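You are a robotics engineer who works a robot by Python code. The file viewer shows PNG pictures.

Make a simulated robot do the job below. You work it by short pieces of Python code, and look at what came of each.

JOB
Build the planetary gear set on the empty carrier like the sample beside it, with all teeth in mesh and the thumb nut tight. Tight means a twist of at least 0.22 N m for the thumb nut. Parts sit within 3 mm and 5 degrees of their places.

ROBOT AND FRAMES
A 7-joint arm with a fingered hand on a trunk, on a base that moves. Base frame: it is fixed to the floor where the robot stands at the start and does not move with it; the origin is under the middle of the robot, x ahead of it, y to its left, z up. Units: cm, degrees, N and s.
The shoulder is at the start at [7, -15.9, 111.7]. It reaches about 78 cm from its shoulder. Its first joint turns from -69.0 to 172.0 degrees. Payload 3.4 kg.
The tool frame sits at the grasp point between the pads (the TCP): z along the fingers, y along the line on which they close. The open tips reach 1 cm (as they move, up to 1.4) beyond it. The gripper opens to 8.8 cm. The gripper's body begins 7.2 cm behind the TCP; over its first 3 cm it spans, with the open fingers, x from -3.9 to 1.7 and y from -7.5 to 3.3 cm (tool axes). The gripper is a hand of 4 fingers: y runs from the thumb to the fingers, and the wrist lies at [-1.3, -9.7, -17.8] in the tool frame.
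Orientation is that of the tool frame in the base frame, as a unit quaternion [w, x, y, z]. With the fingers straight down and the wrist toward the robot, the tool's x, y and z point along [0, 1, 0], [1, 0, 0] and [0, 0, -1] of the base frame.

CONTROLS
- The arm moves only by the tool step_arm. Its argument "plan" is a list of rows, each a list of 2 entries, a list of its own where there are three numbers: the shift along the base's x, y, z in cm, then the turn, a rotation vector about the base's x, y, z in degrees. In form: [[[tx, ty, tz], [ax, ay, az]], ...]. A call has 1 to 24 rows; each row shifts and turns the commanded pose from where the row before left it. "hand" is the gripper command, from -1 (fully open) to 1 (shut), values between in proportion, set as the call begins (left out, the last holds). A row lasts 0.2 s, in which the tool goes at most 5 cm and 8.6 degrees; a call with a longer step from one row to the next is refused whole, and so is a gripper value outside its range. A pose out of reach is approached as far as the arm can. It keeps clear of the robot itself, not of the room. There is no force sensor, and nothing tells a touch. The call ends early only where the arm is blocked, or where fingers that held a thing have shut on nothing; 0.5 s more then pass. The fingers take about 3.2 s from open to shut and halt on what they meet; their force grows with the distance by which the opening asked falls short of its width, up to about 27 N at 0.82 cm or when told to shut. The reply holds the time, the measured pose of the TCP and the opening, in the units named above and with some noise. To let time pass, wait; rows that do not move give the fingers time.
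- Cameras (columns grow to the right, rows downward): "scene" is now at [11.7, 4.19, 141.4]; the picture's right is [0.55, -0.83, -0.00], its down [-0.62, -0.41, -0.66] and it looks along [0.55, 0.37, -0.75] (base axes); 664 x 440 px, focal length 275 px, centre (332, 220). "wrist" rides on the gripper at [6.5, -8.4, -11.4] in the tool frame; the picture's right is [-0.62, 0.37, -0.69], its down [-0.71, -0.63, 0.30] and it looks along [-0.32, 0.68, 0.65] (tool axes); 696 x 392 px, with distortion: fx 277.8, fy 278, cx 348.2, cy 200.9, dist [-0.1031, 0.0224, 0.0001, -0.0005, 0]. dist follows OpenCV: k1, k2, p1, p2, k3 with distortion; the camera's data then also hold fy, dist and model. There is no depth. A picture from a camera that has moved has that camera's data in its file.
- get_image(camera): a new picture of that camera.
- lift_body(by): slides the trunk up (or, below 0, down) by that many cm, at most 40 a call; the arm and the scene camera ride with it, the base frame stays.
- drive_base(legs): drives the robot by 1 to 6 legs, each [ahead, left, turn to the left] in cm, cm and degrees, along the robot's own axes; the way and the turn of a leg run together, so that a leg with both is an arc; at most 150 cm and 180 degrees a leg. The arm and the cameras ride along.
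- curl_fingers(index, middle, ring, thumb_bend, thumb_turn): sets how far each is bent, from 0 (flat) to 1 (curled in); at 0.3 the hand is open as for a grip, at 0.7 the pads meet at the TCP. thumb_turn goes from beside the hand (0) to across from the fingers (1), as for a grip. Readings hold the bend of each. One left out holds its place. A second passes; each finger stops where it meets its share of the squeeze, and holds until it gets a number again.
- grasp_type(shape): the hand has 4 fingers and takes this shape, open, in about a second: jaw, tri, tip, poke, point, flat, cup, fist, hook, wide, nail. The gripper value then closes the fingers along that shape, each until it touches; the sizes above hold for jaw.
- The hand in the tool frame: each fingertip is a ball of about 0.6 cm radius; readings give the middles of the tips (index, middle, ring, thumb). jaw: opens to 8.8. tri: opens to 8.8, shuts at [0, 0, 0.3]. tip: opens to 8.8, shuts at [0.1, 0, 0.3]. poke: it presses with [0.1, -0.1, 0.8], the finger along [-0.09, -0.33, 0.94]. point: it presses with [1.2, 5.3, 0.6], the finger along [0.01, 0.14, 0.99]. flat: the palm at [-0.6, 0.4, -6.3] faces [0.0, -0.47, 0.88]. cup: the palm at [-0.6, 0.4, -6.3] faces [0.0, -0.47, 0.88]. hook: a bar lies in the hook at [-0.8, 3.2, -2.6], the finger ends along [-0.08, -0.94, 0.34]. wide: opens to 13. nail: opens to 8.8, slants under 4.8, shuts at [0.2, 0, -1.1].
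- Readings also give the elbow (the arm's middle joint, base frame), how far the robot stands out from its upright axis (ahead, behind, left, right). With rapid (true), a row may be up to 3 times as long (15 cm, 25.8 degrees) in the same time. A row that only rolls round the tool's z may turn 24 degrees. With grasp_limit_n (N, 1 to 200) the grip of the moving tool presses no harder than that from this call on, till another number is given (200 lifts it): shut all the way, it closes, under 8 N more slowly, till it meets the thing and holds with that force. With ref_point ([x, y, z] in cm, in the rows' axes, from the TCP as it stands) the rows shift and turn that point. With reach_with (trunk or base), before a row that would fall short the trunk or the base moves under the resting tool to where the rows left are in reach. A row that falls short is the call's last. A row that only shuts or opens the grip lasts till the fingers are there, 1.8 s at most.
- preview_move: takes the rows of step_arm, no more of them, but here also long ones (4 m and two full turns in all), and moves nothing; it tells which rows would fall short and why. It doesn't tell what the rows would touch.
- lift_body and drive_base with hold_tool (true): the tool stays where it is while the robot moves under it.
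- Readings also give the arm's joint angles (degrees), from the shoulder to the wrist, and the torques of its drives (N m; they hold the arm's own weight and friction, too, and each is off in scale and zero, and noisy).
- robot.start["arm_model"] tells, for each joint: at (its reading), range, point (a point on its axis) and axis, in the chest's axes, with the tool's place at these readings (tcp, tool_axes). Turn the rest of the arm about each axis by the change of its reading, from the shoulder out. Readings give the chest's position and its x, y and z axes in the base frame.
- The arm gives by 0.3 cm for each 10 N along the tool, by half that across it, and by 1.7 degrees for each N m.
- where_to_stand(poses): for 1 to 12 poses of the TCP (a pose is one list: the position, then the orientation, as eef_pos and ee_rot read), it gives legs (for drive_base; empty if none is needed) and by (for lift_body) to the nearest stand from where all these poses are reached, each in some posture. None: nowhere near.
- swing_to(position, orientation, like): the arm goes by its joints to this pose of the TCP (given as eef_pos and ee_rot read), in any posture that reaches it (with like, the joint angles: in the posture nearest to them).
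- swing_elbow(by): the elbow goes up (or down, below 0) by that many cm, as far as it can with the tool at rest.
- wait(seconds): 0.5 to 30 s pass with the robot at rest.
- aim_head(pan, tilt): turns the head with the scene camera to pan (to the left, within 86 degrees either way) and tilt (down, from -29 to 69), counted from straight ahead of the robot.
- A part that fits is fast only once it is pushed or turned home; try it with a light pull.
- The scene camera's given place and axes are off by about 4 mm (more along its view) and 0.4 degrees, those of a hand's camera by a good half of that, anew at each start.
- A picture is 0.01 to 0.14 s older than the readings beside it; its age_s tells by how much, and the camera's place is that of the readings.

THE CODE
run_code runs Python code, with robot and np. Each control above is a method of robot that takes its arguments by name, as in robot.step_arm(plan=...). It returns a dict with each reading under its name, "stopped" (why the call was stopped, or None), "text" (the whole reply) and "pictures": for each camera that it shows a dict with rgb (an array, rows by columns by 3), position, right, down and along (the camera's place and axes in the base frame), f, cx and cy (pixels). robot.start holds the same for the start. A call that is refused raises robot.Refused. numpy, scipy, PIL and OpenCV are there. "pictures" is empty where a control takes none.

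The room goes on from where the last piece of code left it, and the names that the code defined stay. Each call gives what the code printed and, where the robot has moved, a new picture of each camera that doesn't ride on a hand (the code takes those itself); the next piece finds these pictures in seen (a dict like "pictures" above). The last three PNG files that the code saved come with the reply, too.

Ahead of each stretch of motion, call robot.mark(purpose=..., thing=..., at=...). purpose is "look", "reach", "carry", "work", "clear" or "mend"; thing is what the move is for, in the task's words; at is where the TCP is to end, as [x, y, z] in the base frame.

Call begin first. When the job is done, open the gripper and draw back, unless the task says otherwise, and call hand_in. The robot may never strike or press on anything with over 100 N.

Request:
begin()

```text
The code runs in /workdir/runs/start0.
time: 0.0
eef_pos: [58.53, -21.92, 104.17]
ee_rot: [0.0, 0.707, 0.707, 0.0]
width: 8.77
shape: jaw
bend: [0.3, 0.3, 0.3, 0.3, 0.97]
fingertips: [[0.47, 4.89, 0.22], [-0.95, 4.99, 0.3], [-2.33, 5.06, -0.02], [-0.02, -4.95, 0.1]]
joint angles: [144.5, 40.8, 29.6, 92.7, 106.7, 42.0, -142.9]
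joint torques: [10.09, -4.37, 2.8, -2.95, -0.13, -0.41, 0.09]
elbow: [21.85, -33.19, 128.35]
trunk travel left (down, up): [-73.9, 10.1]
robot x, y, heading: [-0.21, -0.11, -0.3]
stands out: [64.9, 22.5, 22.6, 40.8]
chest position: [-0.01, -0.22, 111.56]
chest axes: [[1.0, 0.0, -0.0006], [0.0, 1.0, 0.0013], [0.0006, -0.0013, 1.0]]
head pan, tilt: [33.5, 48.4]
at 0 s; pictures: scene
```

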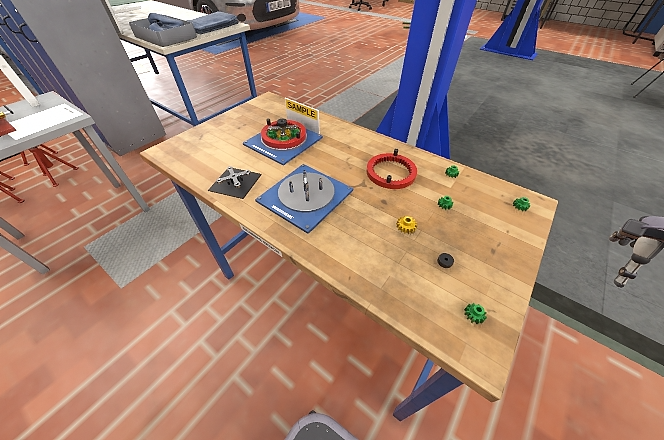

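```python
from PIL import Image
import cv2, json
s=robot.start
for k,v in s.items():
    if k not in('pictures',): print(k, v)
p=s['pictures']['scene']
print({k:v for k,v in p.items() if k!='rgb'})
im=Image.fromarray(p['rgb'])
im.crop((190,80,430,250)).resize((1440,1020),Image.LANCZOS).save('a.png')
im.crop((350,130,570,340)).resize((1320,1260),Image.LANCZOS).save('b.png')
w=robot.get_image(camera='wrist')
print(w.keys())
Image.fromarray(w['pictures']['wrist']['rgb']).save('c.png')
print({k:v for k,v in w['pictures']['wrist'].items() if k!='rgb'})
```

```text
stopped None
text time: 0.0
eef_pos: [58.53, -21.92, 104.17]
ee_rot: [0.0, 0.707, 0.707, 0.0]
width: 8.77
shape: jaw
bend: [0.3, 0.3, 0.3, 0.3, 0.97]
fingertips: [[0.47, 4.89, 0.22], [-0.95, 4.99, 0.3], [-2.33, 5.06, -0.02], [-0.02, -4.95, 0.1]]
joint angles: [144.5, 40.8, 29.6, 92.7, 106.7, 42.0, -142.9]
joint torques: [10.09, -4.37, 2.8, -2.95, -0.13, -0.41, 0.09]
elbow: [21.85, -33.19, 128.35]
trunk travel left (down, up): [-73.9, 10.1]
robot x, y, heading: [-0.21, -0.11, -0.3]
stands out: [64.9, 22.5, 22.6, 40.8]
chest position: [-0.01, -0.22, 111.56]
chest axes: [[1.0, 0.0, -0.0006], [0.0, 1.0, 0.0013], [0.0006, -0.0013, 1.0]]
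head pan, tilt: [33.5, 48.4]
time 0.0
eef_pos [58.53, -21.92, 104.17]
ee_rot [0.0, 0.707, 0.707, 0.0]
width 8.77
shape jaw
bend [0.3, 0.3, 0.3, 0.3, 0.97]
fingertips [[0.47, 4.89, 0.22], [-0.95, 4.99, 0.3], [-2.33, 5.06, -0.02], [-0.02, -4.95, 0.1]]
joint angles [144.5, 40.8, 29.6, 92.7, 106.7, 42.0, -142.9]
joint torques [10.09, -4.37, 2.8, -2.95, -0.13, -0.41, 0.09]
elbow [21.85, -33.19, 128.35]
trunk travel left (down, up) [-73.9, 10.1]
robot x, y, heading [-0.21, -0.11, -0.3]
stands out [64.9, 22.5, 22.6, 40.8]
chest position [-0.01, -0.22, 111.56]
chest axes [[1.0, 0.0, -0.0006], [0.0, 1.0, 0.0013], [0.0006, -0.0013, 1.0]]
head pan, tilt [33.5, 48.4]
arm_model {'at': [144.47, 40.77, 29.56, 92.68, 106.74, 42.03, -142.91], 'range': [[-66.0, 170.0], [-23.0, 147.0], [-147.0, 147.0], [2.0, 144.0], [-164.0, 164.0], [-115.0, 115.0], [-172.0, 172.0]], 'point': [[6.93, -9.07, 0.04], [6.93, -15.73, 0.05], [10.62, -21.2, 5.23], [21.78, -32.91, 16.63], [31.33, -30.94, 15.82], [48.7, -22.93, 10.41], [52.01, -22.93, 6.02]], 'axis': [[0.0, -1.0, 0.0013], [0.8142, -0.0008, -0.5806], [0.4397, -0.6522, 0.6175], [-0.0719, 0.6598, 0.748], [0.8737, 0.4035, -0.2718], [-0.4815, 0.7971, -0.3644], [0.6023, -0.0011, -0.7983]], 'slides': [False, False, False, False, False, False, False], 'tcp': [58.39, -21.69, -7.36], 'tool_axes': [[-0.0002, 1.0, -0.0015], [1.0, 0.0002, 0.0006], [0.0006, -0.0015, -1.0]]}
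{'position': array([ 11.7 ,   4.19, 141.4 ]), 'right': array([ 0.5518, -0.834 , -0.0015]), 'down': array([-0.6242, -0.4119, -0.6638]), 'along': array([ 0.553 ,  0.3672, -0.7479]), 'f': 274.7, 'cx': 332.0, 'cy': 220.0, 'age_s': 0.076}
dict_keys(['stopped', 'text', 'taken', 'pictures'])
{'position': array([ 50.21, -15.55, 115.52]), 'right': array([ 0.3691, -0.6208,  0.6916]), 'down': array([-0.63  , -0.7143, -0.3048]), 'along': array([ 0.6832, -0.3232, -0.6547]), 'f': 277.8, 'cx': 348.2, 'cy': 200.9, 'fy': 278.0, 'dist': array([-1.031e-01,  2.240e-02,  1.000e-04, -5.000e-04,  0.000e+00]), 'model': 'radial', 'age_s': 0.078}
at 0 s; pictures: a.png, b.png, c.png
```

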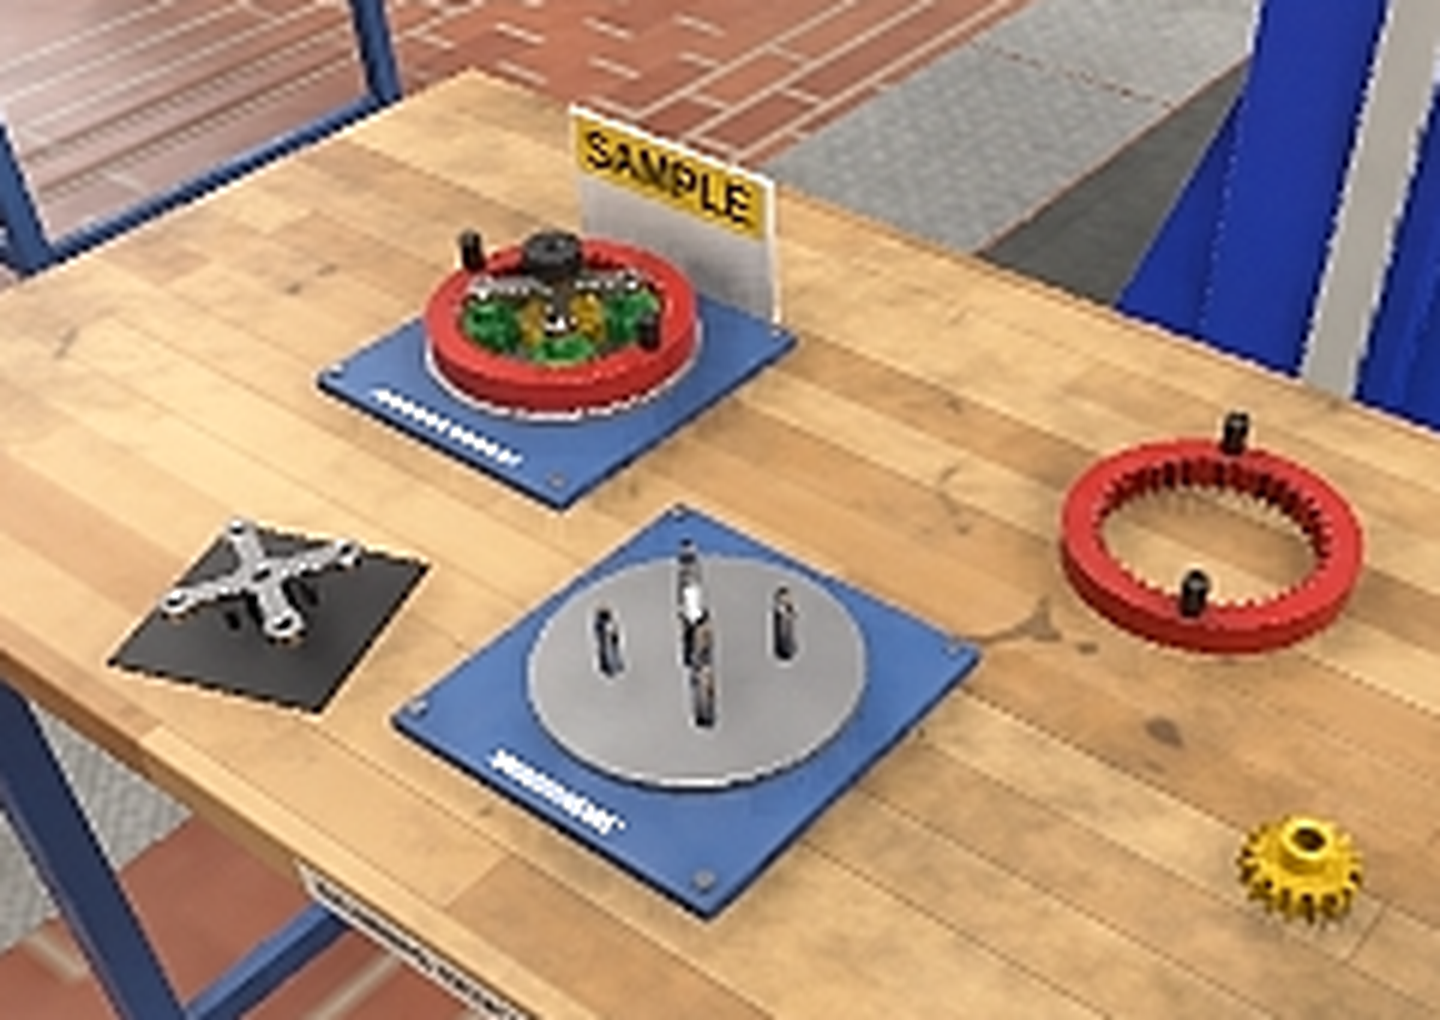

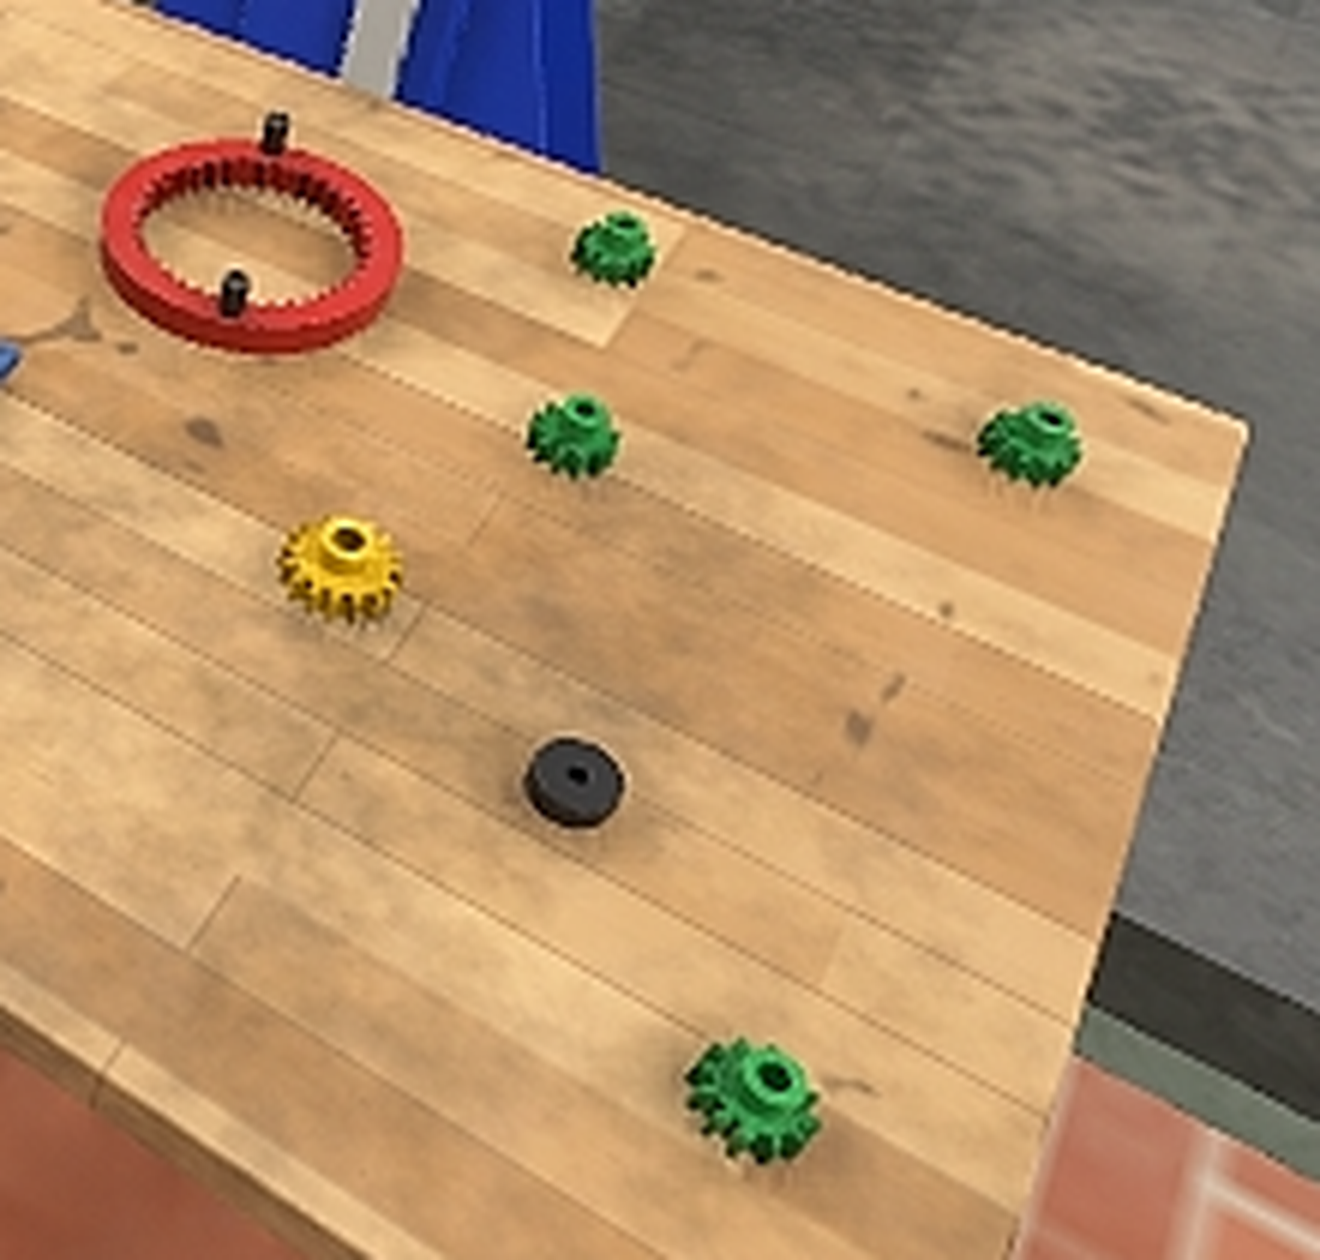

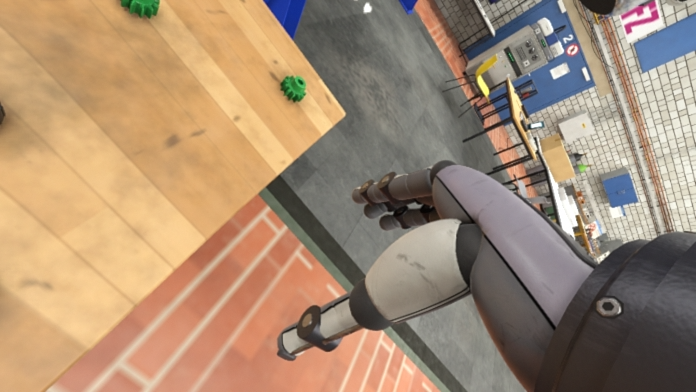

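```python
from scipy.spatial.transform import Rotation as Rot
from scipy.optimize import least_squares
np.set_printoptions(precision=3,suppress=True,linewidth=160)
def camR(p): return np.array([p['right'],p['down'],p['along']],float)
def Kof(p): return np.array([[p['f'],0,p['cx']],[0,p.get('fy',p['f']),p['cy']],[0,0,1.]])
def ray(p,uv):
    uv=np.array(uv,float).reshape(-1,2)
    d=p.get('dist',None)
    if d is not None:
        n=cv2.undistortPointsIter(uv.reshape(-1,1,2),Kof(p),np.array(d,float),None,None,(3,50,1e-9)).reshape(-1,2)
    else: n=(uv-[p['cx'],p['cy']])/p['f']
    v=np.c_[n,np.ones(len(n))]@camR(p)
    v/=np.linalg.norm(v,axis=1,keepdims=True)
    return v if len(v)>1 else v[0]
def proj(p,X):
    X=np.array(X,float).reshape(-1,3)
    c=(X-p['position'])@np.linalg.inv(camR(p))
    x=c[:,0]/c[:,2];y=c[:,1]/c[:,2]
    d=p.get('dist',None)
    if d is not None:
        r2=x*x+y*y;k=1+d[0]*r2+d[1]*r2*r2+d[4]*r2**3
        x,y=x*k+2*d[2]*x*y+d[3]*(r2+2*x*x), y*k+d[2]*(r2+2*y*y)+2*d[3]*x*y
    o=np.c_[p['f']*x+p['cx'],p.get('fy',p['f'])*y+p['cy']]
    return o if len(o)>1 else o[0]
def onz(p,uv,z):
    r=np.atleast_2d(ray(p,uv));t=(z-p['position'][2])/r[:,2]
    o=p['position']+r*t[:,None]
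    return o if len(o)>1 else o[0]
def tri(obs):
    A=np.zeros((3,3));b=np.zeros(3)
    for p,uv in obs:
        r=ray(p,uv);M=np.eye(3)-np.outer(r,r);A+=M;b+=M@p['position']
    X=np.linalg.solve(A,b)
    return X,[proj(p,X)-uv for p,uv in obs]
S0=p;W0=w['pictures']['wrist']
print(tri([(S0,(558,201)),(W0,(346,113))]))
print(tri([(S0,(521.5,204)),(W0,(293,88))]))
print(tri([(S0,(445.5,203)),(W0,(140,0))]))
```

```text
(array([101.929, -20.77 ,  81.745]), [array([ 1.528, -1.76 ]), array([-2.594,  1.539])])
(array([ 91.398, -10.871,  83.446]), [array([ 0.446, -1.047]), array([-1.287,  1.37 ])])
(array([77.447,  8.081, 84.866]), [array([ 0.115, -0.566]), array([-0.695,  1.175])])
at 0 s; pictures: none, as the robot has not moved
```

```python
Z=82.5
pts=dict(c1=(139,153),c2=(269,92),c3=(558,201),c4=(500,393),carrier=(306,192),sample=(283.5,139),spider=(235,182),ring=(392,173),sun=(406.5,227),nut=(445.5,262),g1=(475,315),g2=(445,204),g3=(452,173),g4=(521,206),
 b1=(255.5,200),b2=(303,164),b3=(353.5,189),b4=(308,232),ringl=(366.5,171),ringr=(417.5,171))
for k,v in pts.items(): print(k,onz(S0,v,Z))
```

```text
c1 [ 43.676 110.283  82.5  ]
c2 [108.104 105.043  82.5  ]
c3 [ 99.658 -20.138  82.5  ]
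c4 [ 36.805 -16.115  82.5  ]
carrier [60.58  46.464 82.5  ]
sample [79.963 72.055 82.5  ]
spider [51.638 68.762 82.5  ]
ring [84.119 27.903 82.5  ]
sun [64.56  14.236 82.5  ]
nut [59.204  1.393 82.5  ]
g1 [49.294 -8.418 82.5  ]
g2 [79.436  8.183 82.5  ]
g3 [95.261 10.994 82.5  ]
g4 [ 91.139 -11.099  82.5  ]
b1 [49.17  57.218 82.5  ]
b2 [71.521 56.049 82.5  ]
b3 [70.033 34.677 82.5  ]
b4 [47.909 36.194 82.5  ]
ringl [80.325 35.613 82.5  ]
ringr [89.873 21.122 82.5  ]
at 0 s; pictures: none, as the robot has not moved
```

```python
AM=s['arm_model']
q0=np.array(AM['at']);AP=np.array(AM['point']);AA=np.array(AM['axis']);AA/=np.linalg.norm(AA,axis=1,keepdims=True)
RNG=np.array(AM['range'])
def fk(q,full=False):
    R=np.eye(3);t=np.zeros(3);P=[];A=[]
    for i in range(7):
        P.append(R@AP[i]+t);A.append(R@AA[i])
        Ri=Rot.from_rotvec(AA[i]*np.radians(q[i]-q0[i])).as_matrix()
        ti=AP[i]-Ri@AP[i]
        t=R@ti+t;R=R@Ri
    pos=R@np.array(AM['tcp'])+t;Rt=R@np.array(AM['tool_axes']).T
    return (pos,Rt,np.array(P),np.array(A)) if full else (pos,Rt)
def Rz(a): return Rot.from_euler('z',a,degrees=True).as_matrix()
R0=np.array([[0,1,0],[1,0,0],[0,0,-1.]]).T
def Rtool(yaw): return Rz(yaw)@R0
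def quat(R):
    x,y,z,w_=Rot.from_matrix(R).as_quat();return [w_,x,y,z]
def Rq(q): return Rot.from_quat([q[1],q[2],q[3],q[0]]).as_matrix()
def ik(pos,R,stand,chz=111.56,qi=None):
    Rb=Rz(stand[2]);pc=Rb.T@(np.array(pos)-[stand[0],stand[1],chz]);Rc=Rb.T@R
    qi=q0 if qi is None else qi
    def f(q):
        a,b=fk(q);return np.r_[a-pc,20*Rot.from_matrix(b@Rc.T).as_rotvec(),0.001*(q-qi)]
    r=least_squares(f,np.clip(qi,RNG[:,0]+1,RNG[:,1]-1),bounds=(RNG[:,0],RNG[:,1]))
    return r.x,np.linalg.norm(r.fun[:6])
T=dict(carrier=(60.6,46.5),spider=(51,67.5),ring=(77,26),sun=(64.5,14.2),nut=(59.2,1.4),g1=(49.3,-8.4),g2=(79.4,8.2),g3=(95.2,11),g4=(91.1,-11.1))
stand=(17,22,45)
sh=np.array(stand[:2])+(Rz(stand[2])@[6.93,-15.73,0])[:2]
print(sh)
for k,v in T.items():
    d=np.array(v)-sh;a=np.degrees(np.arctan2(d[1],d[0]))
    ok=[]
    for dy in range(-120,181,30):
        q,e=ik([*v,85],Rtool(a+dy),stand)
        if e<0.2: ok.append(dy)
    q,e=ik([*v,85],Rtool(a),stand)
    print(k,round(np.linalg.norm(d),1),round(a),q.round(0),round(e,2),ok)
poses=[[*v,85,*quat(Rtool(np.degrees(np.arctan2(v[1]-sh[1],v[0]-sh[0]))))] for v in T.values()]
print(robot.where_to_stand(poses=[[float(x) for x in q] for q in poses])['text'])
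print(onz(S0,(315,411),20),onz(S0,(315,411),30), onz(S0,(398,418),0),onz(S0,(228,277),0))
```

```text
[33.023 15.777]
carrier 41.3 48 [117.  50.  40. 122.  45.  47. -90.] 0.0 [-120, -90, -60, -30, 0, 30, 60, 90, 120, 150, 180]
spider 54.8 71 [ 111.    6.   44.   85.   75.   27. -109.] 0.0 [-90, -60, -30, 0, 60, 90]
ring 45.1 13 [ 138.   91.   26.  112.   47.   58. -111.] 0.0 [-120, -90, -60, -30, 0, 30, 60, 90, 120, 150, 180]
sun 31.5 -3 [170.  41. -49. 143.  12.  39. -28.] 0.0 [-120, -90, -60, -30, 0, 30, 60, 90, 120, 150, 180]
nut 29.9 -29 [170.  37. -74. 144.  -4.  37.   1.] 0.9 [-90, -60, -30, 30, 60, 90, 120, 150, 180]
g1 29.1 -56 [ 170.   41. -100.  144.  -19.   40.   27.] 1.45 [-60, 30, 60, 90, 150]
g2 47.0 -9 [170.  53. -46. 108.  46.  21. -66.] 0.0 [-120, -90, -60, -30, 0, 30, 60, 90, 120, 150, 180]
g3 62.4 -4 [ 119.   67.   16.   55.  106.   29. -143.] 0.0 [-60, -30, 0]
g4 64.0 -25 [ 153.   80.  -24.   45.  119.   29. -154.] 0.0 [0]
legs: [[30.0, 30.0, 0.0], [0.0, 0.0, 15.0]]
by: 10.0
[20.217 17.483 20.   ] [19.515 16.388 30.   ] [ 38.864 -10.803   0.   ] [45.98  99.644  0.   ]
at 0 s; pictures: scene
```

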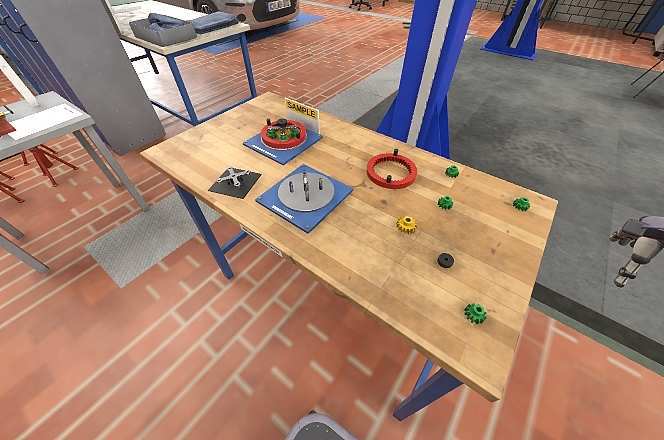

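```python
seeds=[q0,np.array([117,50,40,122,45,47,-90.]),np.array([150,60,-30,100,46,21,-66.])]
def ikb(pos,R,stand,chz):
    best=None
    for sd in seeds:
        q,e=ik(pos,R,stand,chz,sd)
        if best is None or e<best[1]: best=(q,e)
        if e<0.1: break
    return best
for stand in [(20,24,30),(20,27,25)]:
  sh=np.array(stand[:2])+(Rz(stand[2])@[6.93,-15.73,0])[:2]
  print(stand,sh)
  for k,v in T.items():
    d=np.array(v)-sh;a=np.degrees(np.arctan2(d[1],d[0]))
    ok=[y for y in range(-60,151,15) if ikb([*v,85],Rtool(y),stand,111.56)[1]<0.1]
    print(k,round(np.linalg.norm(d),1),round(a),ok)
```

```text
(20, 24, 30) [33.867 13.842]
carrier 42.2 51 [-60, -45, -30, -15, 0, 15, 30, 45, 60, 75, 90, 105, 120, 135, 150]
spider 56.3 72 [15, 30, 45, 60, 75, 90, 120, 135, 150]
ring 44.8 16 [-60, -45, -30, -15, 0, 15, 30, 45, 60, 75, 90, 105, 120, 135, 150]
sun 30.6 1 [-60, -45, -30, 15, 30, 45, 60, 75, 90, 105, 120, 135, 150]
nut 28.2 -26 [15, 30, 45, 60, 75, 90, 105, 120, 135, 150]
g1 27.1 -55 [-15, 0, 15, 30, 45, 60, 75, 90]
g2 45.9 -7 [-60, -45, -30, -15, 0, 15, 30, 45, 60, 75, 90, 105, 120, 135, 150]
g3 61.4 -3 [-60, -45, -30, -15, 0, 15, 30, 45]
g4 62.4 -24 [-60, -45, -30, -15, 0, 15]
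(20, 27, 25) [32.928 15.673]
carrier 41.4 48 [-60, -45, -30, -15, 0, 15, 30, 45, 60, 75, 90, 105, 120, 135, 150]
spider 54.9 71 [0, 15, 30, 45, 60, 75, 90, 120, 135, 150]
ring 45.3 13 [-60, -45, -30, -15, 0, 15, 30, 45, 60, 75, 90, 105, 120, 135, 150]
sun 31.6 -3 [-60, -45, -30, -15, 0, 15, 30, 45, 60, 75, 90, 105, 120, 135, 150]
nut 29.9 -29 [-60, 0, 15, 30, 45, 60, 75, 90, 105, 120, 135, 150]
g1 29.1 -56 [-30, -15, 0, 15, 30, 45, 60, 75, 90]
g2 47.1 -9 [-60, -45, -30, -15, 0, 15, 30, 45, 60, 75, 90, 105, 120, 135, 150]
g3 62.4 -4 [-60, -45, -30, -15, 0, 15, 30]
g4 64.0 -25 [-60, -45, -30, -15, 0]
at 0 s; pictures: none, as the robot has not moved
```

```python
import pickle
LOG={}
def snap(cam,name=None,n=4):
    ps=[robot.get_image(camera=cam)['pictures'][cam] for i in range(n)]
    o=dict(ps[-1])
    o['rgb']=np.mean([q['rgb'].astype(np.float32) for q in ps],axis=0)
    for k in('position','right','down','along'): o[k]=np.mean([q[k] for q in ps],axis=0)
    o['sd']=np.std([q['position'] for q in ps],axis=0)
    if name: LOG[name]=o
    return o
def show(p,fn,box=None,k=2,marks=None,lines=None,gamma=1.0):
    a=np.clip(p['rgb'],0,255).astype(np.float32)
    if gamma!=1: a=255*(a/255)**gamma
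    if box is None: box=(0,0,a.shape[1],a.shape[0])
    x0,y0,x1,y1=[int(round(v)) for v in box];x0=max(x0,0);y0=max(y0,0)
    c=cv2.resize(a[y0:y1,x0:x1],None,fx=k,fy=k,interpolation=cv2.INTER_CUBIC)
    c=np.ascontiguousarray(np.clip(c,0,255).astype(np.uint8))
    f=lambda uv:((np.array(uv).reshape(-1,2)-[x0,y0]+0.5)*k-0.5)
    if k>=4:
        st=10 if k>=7 else 20
        for x in range((x0//st+1)*st,x1,st):
            X=int(f((x,0))[0,0]);cv2.line(c,(X,0),(X,8),(255,255,255),1);cv2.putText(c,str(x),(X-14,22),0,0.45,(255,255,255),1)
        for y in range((y0//st+1)*st,y1,st):
            Y=int(f((0,y))[0,1]);cv2.line(c,(0,Y),(8,Y),(255,255,255),1);cv2.putText(c,str(y),(10,Y+4),0,0.45,(255,255,255),1)
    for L in (lines or []):
        cv2.polylines(c,[np.round(f(L)*16).astype(np.int32)],False,(0,255,255),1,cv2.LINE_AA,4)
    if marks is not None:
        for m in f(marks): cv2.circle(c,tuple(np.round(m*16).astype(int).tolist()),24,(255,0,255),-1,cv2.LINE_AA,4)
    Image.fromarray(c).save(fn)
S0=snap('scene','S0',6);W0=snap('wrist','W0',4)
print(S0['sd'],W0['sd'],S0['position'],W0['position'])
robot.mark(purpose='reach',thing='ring gear',at=[82,33,104])
r=robot.drive_base(legs=[[25.7,19.6,28]])
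print(r['text'])
r=robot.aim_head(pan=0,tilt=56)
print(r['text'])
S1=snap('scene','S1',6);W1=snap('wrist','W1',4)
show(S1,'a.png');show(W1,'b.png')
```

```text
[0. 0. 0.] [0. 0. 0.] [ 11.7    4.19 141.4 ] [ 50.21 -15.55 115.52]
time: 2.5
eef_pos: [81.43, 33.23, 104.21]
ee_rot: [-0.001, 0.513, 0.859, 0.0]
width: 8.76
shape: jaw
bend: [0.3, 0.3, 0.3, 0.3, 0.97]
fingertips: [[0.47, 4.89, 0.22], [-0.95, 4.99, 0.3], [-2.33, 5.06, -0.02], [-0.02, -4.95, 0.1]]
joint angles: [144.4, 40.8, 29.6, 92.5, 106.9, 42.1, -143.1]
joint torques: [10.21, -4.38, 2.87, -2.73, -0.12, -0.36, 0.07]
elbow: [54.33, 5.91, 128.27]
trunk travel left (down, up): [-73.9, 10.1]
robot x, y, heading: [19.49, 25.02, 28.6]
stands out: [65.0, 24.4, 25.6, 40.8]
chest position: [19.5, 24.7, 111.63]
chest axes: [[0.8799, 0.4752, -0.0011], [-0.4752, 0.8799, 0.001], [0.0014, -0.0003, 1.0]]
head pan, tilt: [33.5, 48.4]
time: 3.9
eef_pos: [81.35, 33.31, 104.18]
ee_rot: [-0.001, 0.513, 0.859, 0.0]
width: 8.76
shape: jaw
bend: [0.3, 0.3, 0.3, 0.3, 0.97]
fingertips: [[0.47, 4.89, 0.22], [-0.95, 4.99, 0.3], [-2.33, 5.06, -0.02], [-0.02, -4.95, 0.1]]
joint angles: [144.4, 40.8, 29.6, 92.6, 106.9, 42.1, -143.1]
joint torques: [10.25, -4.61, 2.68, -2.87, -0.13, -0.36, 0.06]
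elbow: [54.33, 5.91, 128.27]
trunk travel left (down, up): [-73.9, 10.1]
robot x, y, heading: [19.49, 25.03, 28.6]
stands out: [64.9, 24.4, 25.6, 40.8]
chest position: [19.48, 24.65, 111.63]
chest axes: [[0.8799, 0.4751, -0.0007], [-0.4751, 0.8799, 0.0013], [0.0012, -0.0009, 1.0]]
head pan, tilt: [0.0, 56.1]
at 4 s; pictures: scene, a.png, b.png
```

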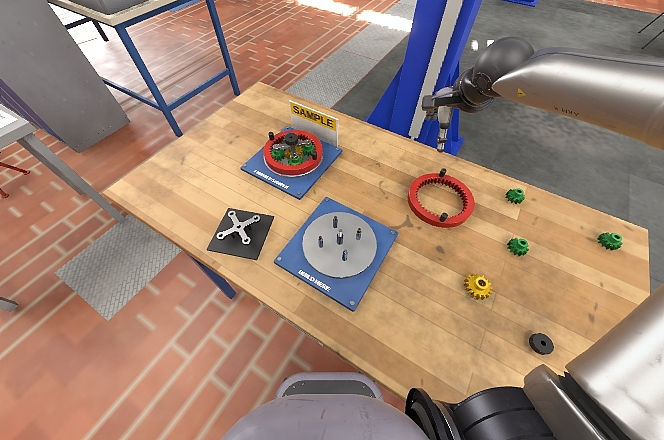

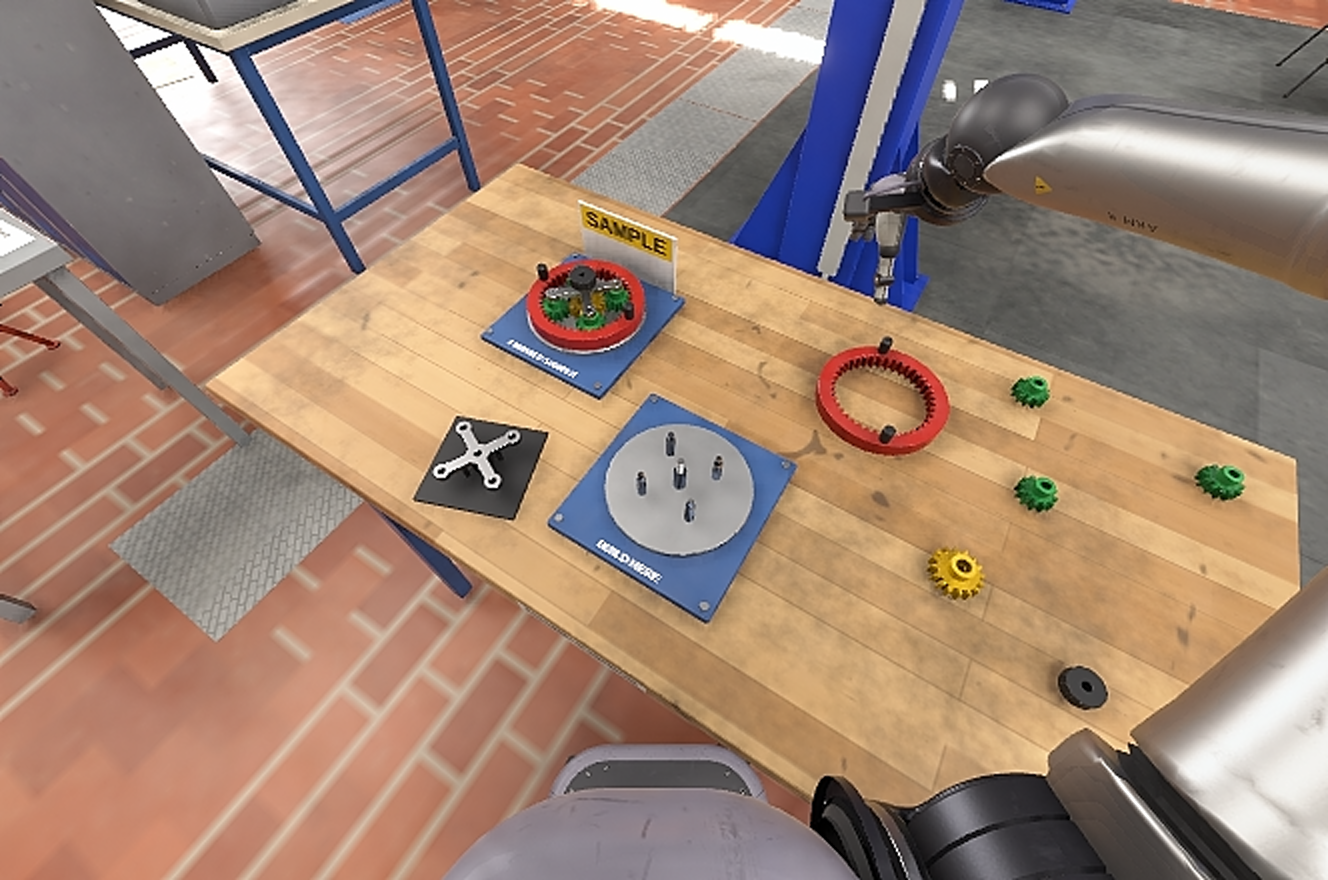

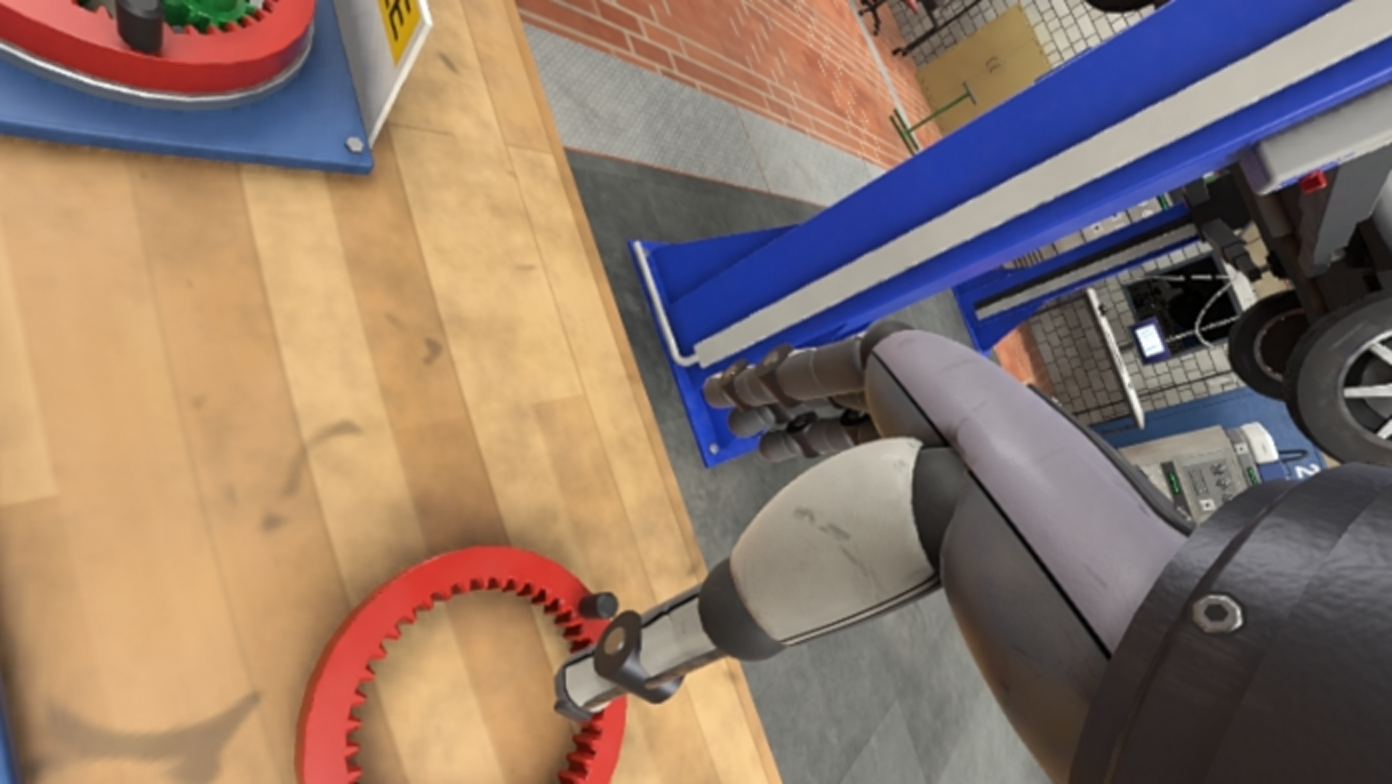

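```python
show(S1,'a.png',(235,95,350,205),10)
show(S1,'b.png',(200,190,405,315),7)
show(W1,'c.png',(0,0,230,110),6)
print({k:v for k,v in S1.items() if k!='rgb'});print({k:v for k,v in W1.items() if k!='rgb'})
g=robot.get_image(camera='wrist');print(g['text'],g['taken'])
g2=robot.get_image(camera='wrist');print(np.abs(g['pictures']['wrist']['rgb'].astype(float)-g2['pictures']['wrist']['rgb']).mean())
```

```text
{'position': array([ 30.24,  30.42, 140.39]), 'right': array([ 0.475, -0.88 , -0.001]), 'down': array([-0.731, -0.394, -0.558]), 'along': array([ 0.49 ,  0.266, -0.83 ]), 'f': 274.7, 'cx': 332.0, 'cy': 220.0, 'age_s': 0.099, 'sd': array([0., 0., 0.])}
{'position': array([ 70.9 ,  34.85, 115.5 ]), 'right': array([ 0.62 , -0.372,  0.691]), 'down': array([-0.215, -0.927, -0.306]), 'along': array([ 0.754,  0.042, -0.655]), 'f': 277.8, 'cx': 348.2, 'cy': 200.9, 'fy': 278.0, 'dist': array([-0.103,  0.022,  0.   , -0.001,  0.   ]), 'model': 'radial', 'age_s': 0.101, 'sd': array([0., 0., 0.])}
taken 
2.8155617131910233
at 4 s; pictures: a.png, b.png, c.png
```

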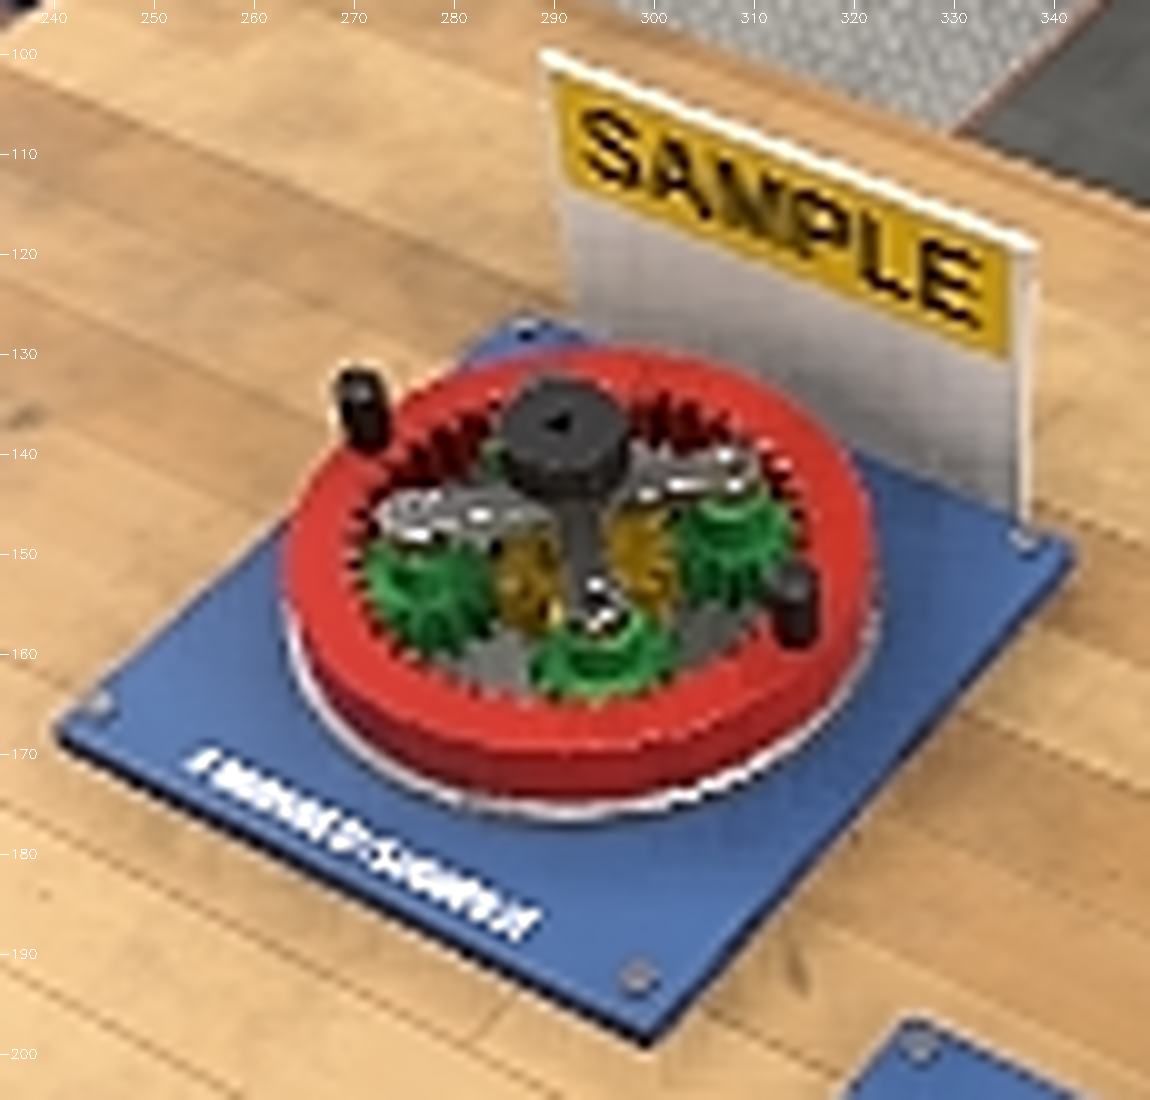

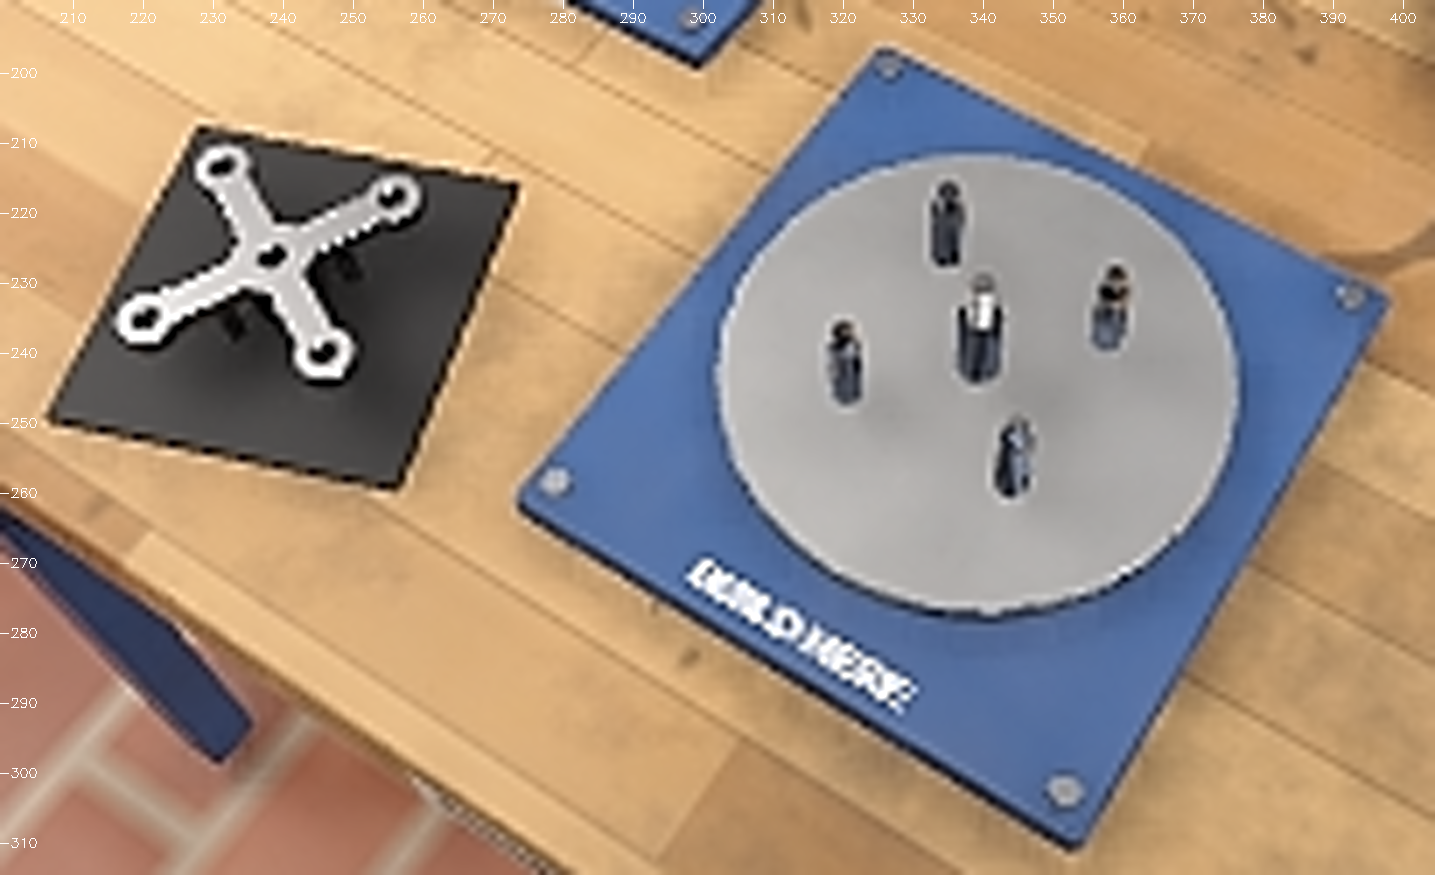

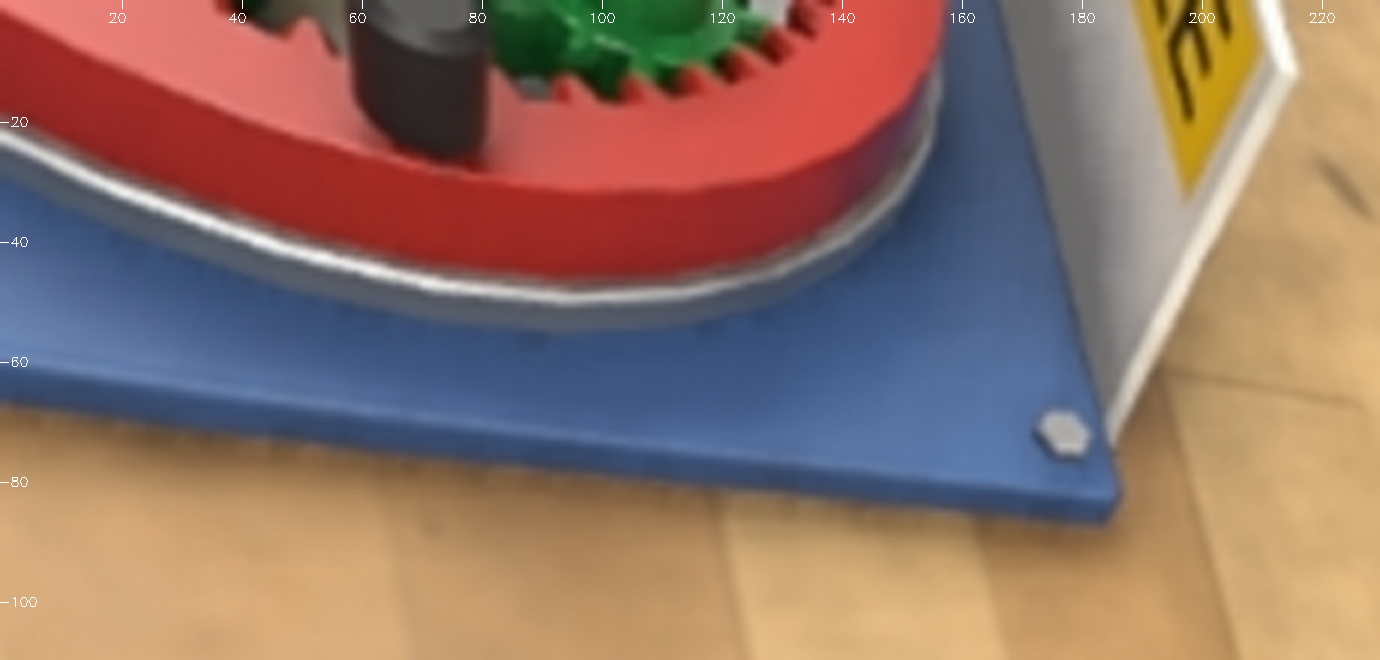

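```python
show(W1,'a.png',(140,262,330,392),7)
show(S1,'b.png',(400,160,560,365),6)
def ortho(p,z,x0,x1,y0,y1,res=0.1):
    xs=np.arange(x1,x0,-res);ys=np.arange(y1,y0,-res)
    X,Y=np.meshgrid(xs,ys,indexing='ij');P=np.c_[X.ravel(),Y.ravel(),np.full(X.size,z)]
    uv=proj(p,P);c=(P-p['position'])@camR(p).T
    bad=(c[:,2]<1)|(np.hypot(c[:,0],c[:,1])/np.maximum(c[:,2],1e-3)>1.75)
    uv[bad]=-10
    m=uv.reshape(*X.shape,2).astype(np.float32)
    return cv2.remap(p['rgb'].astype(np.float32),m[...,0],m[...,1],cv2.INTER_CUBIC),m
print(tri([(S1,(337,148.5)),(W1,(177,71.8))]))
print(tri([(S1,(343,171.5)),(W1,(300,302))]))
o=[ortho(q,82.5,55,110,10,75,0.12)[0] for q in (S0,S1,W1)]
Image.fromarray(np.clip(np.hstack(o),0,255).astype(np.uint8)).save('c.png')
```

```text
(array([85.366, 58.493, 85.385]), [array([0.301, 0.663]), array([ 0.586, -1.63 ])])
(array([ 59.739,  39.082, 118.463]), [array([ 39.397, -51.607]), array([216.401, -37.536])])
at 4 s; pictures: a.png, b.png, c.png
```

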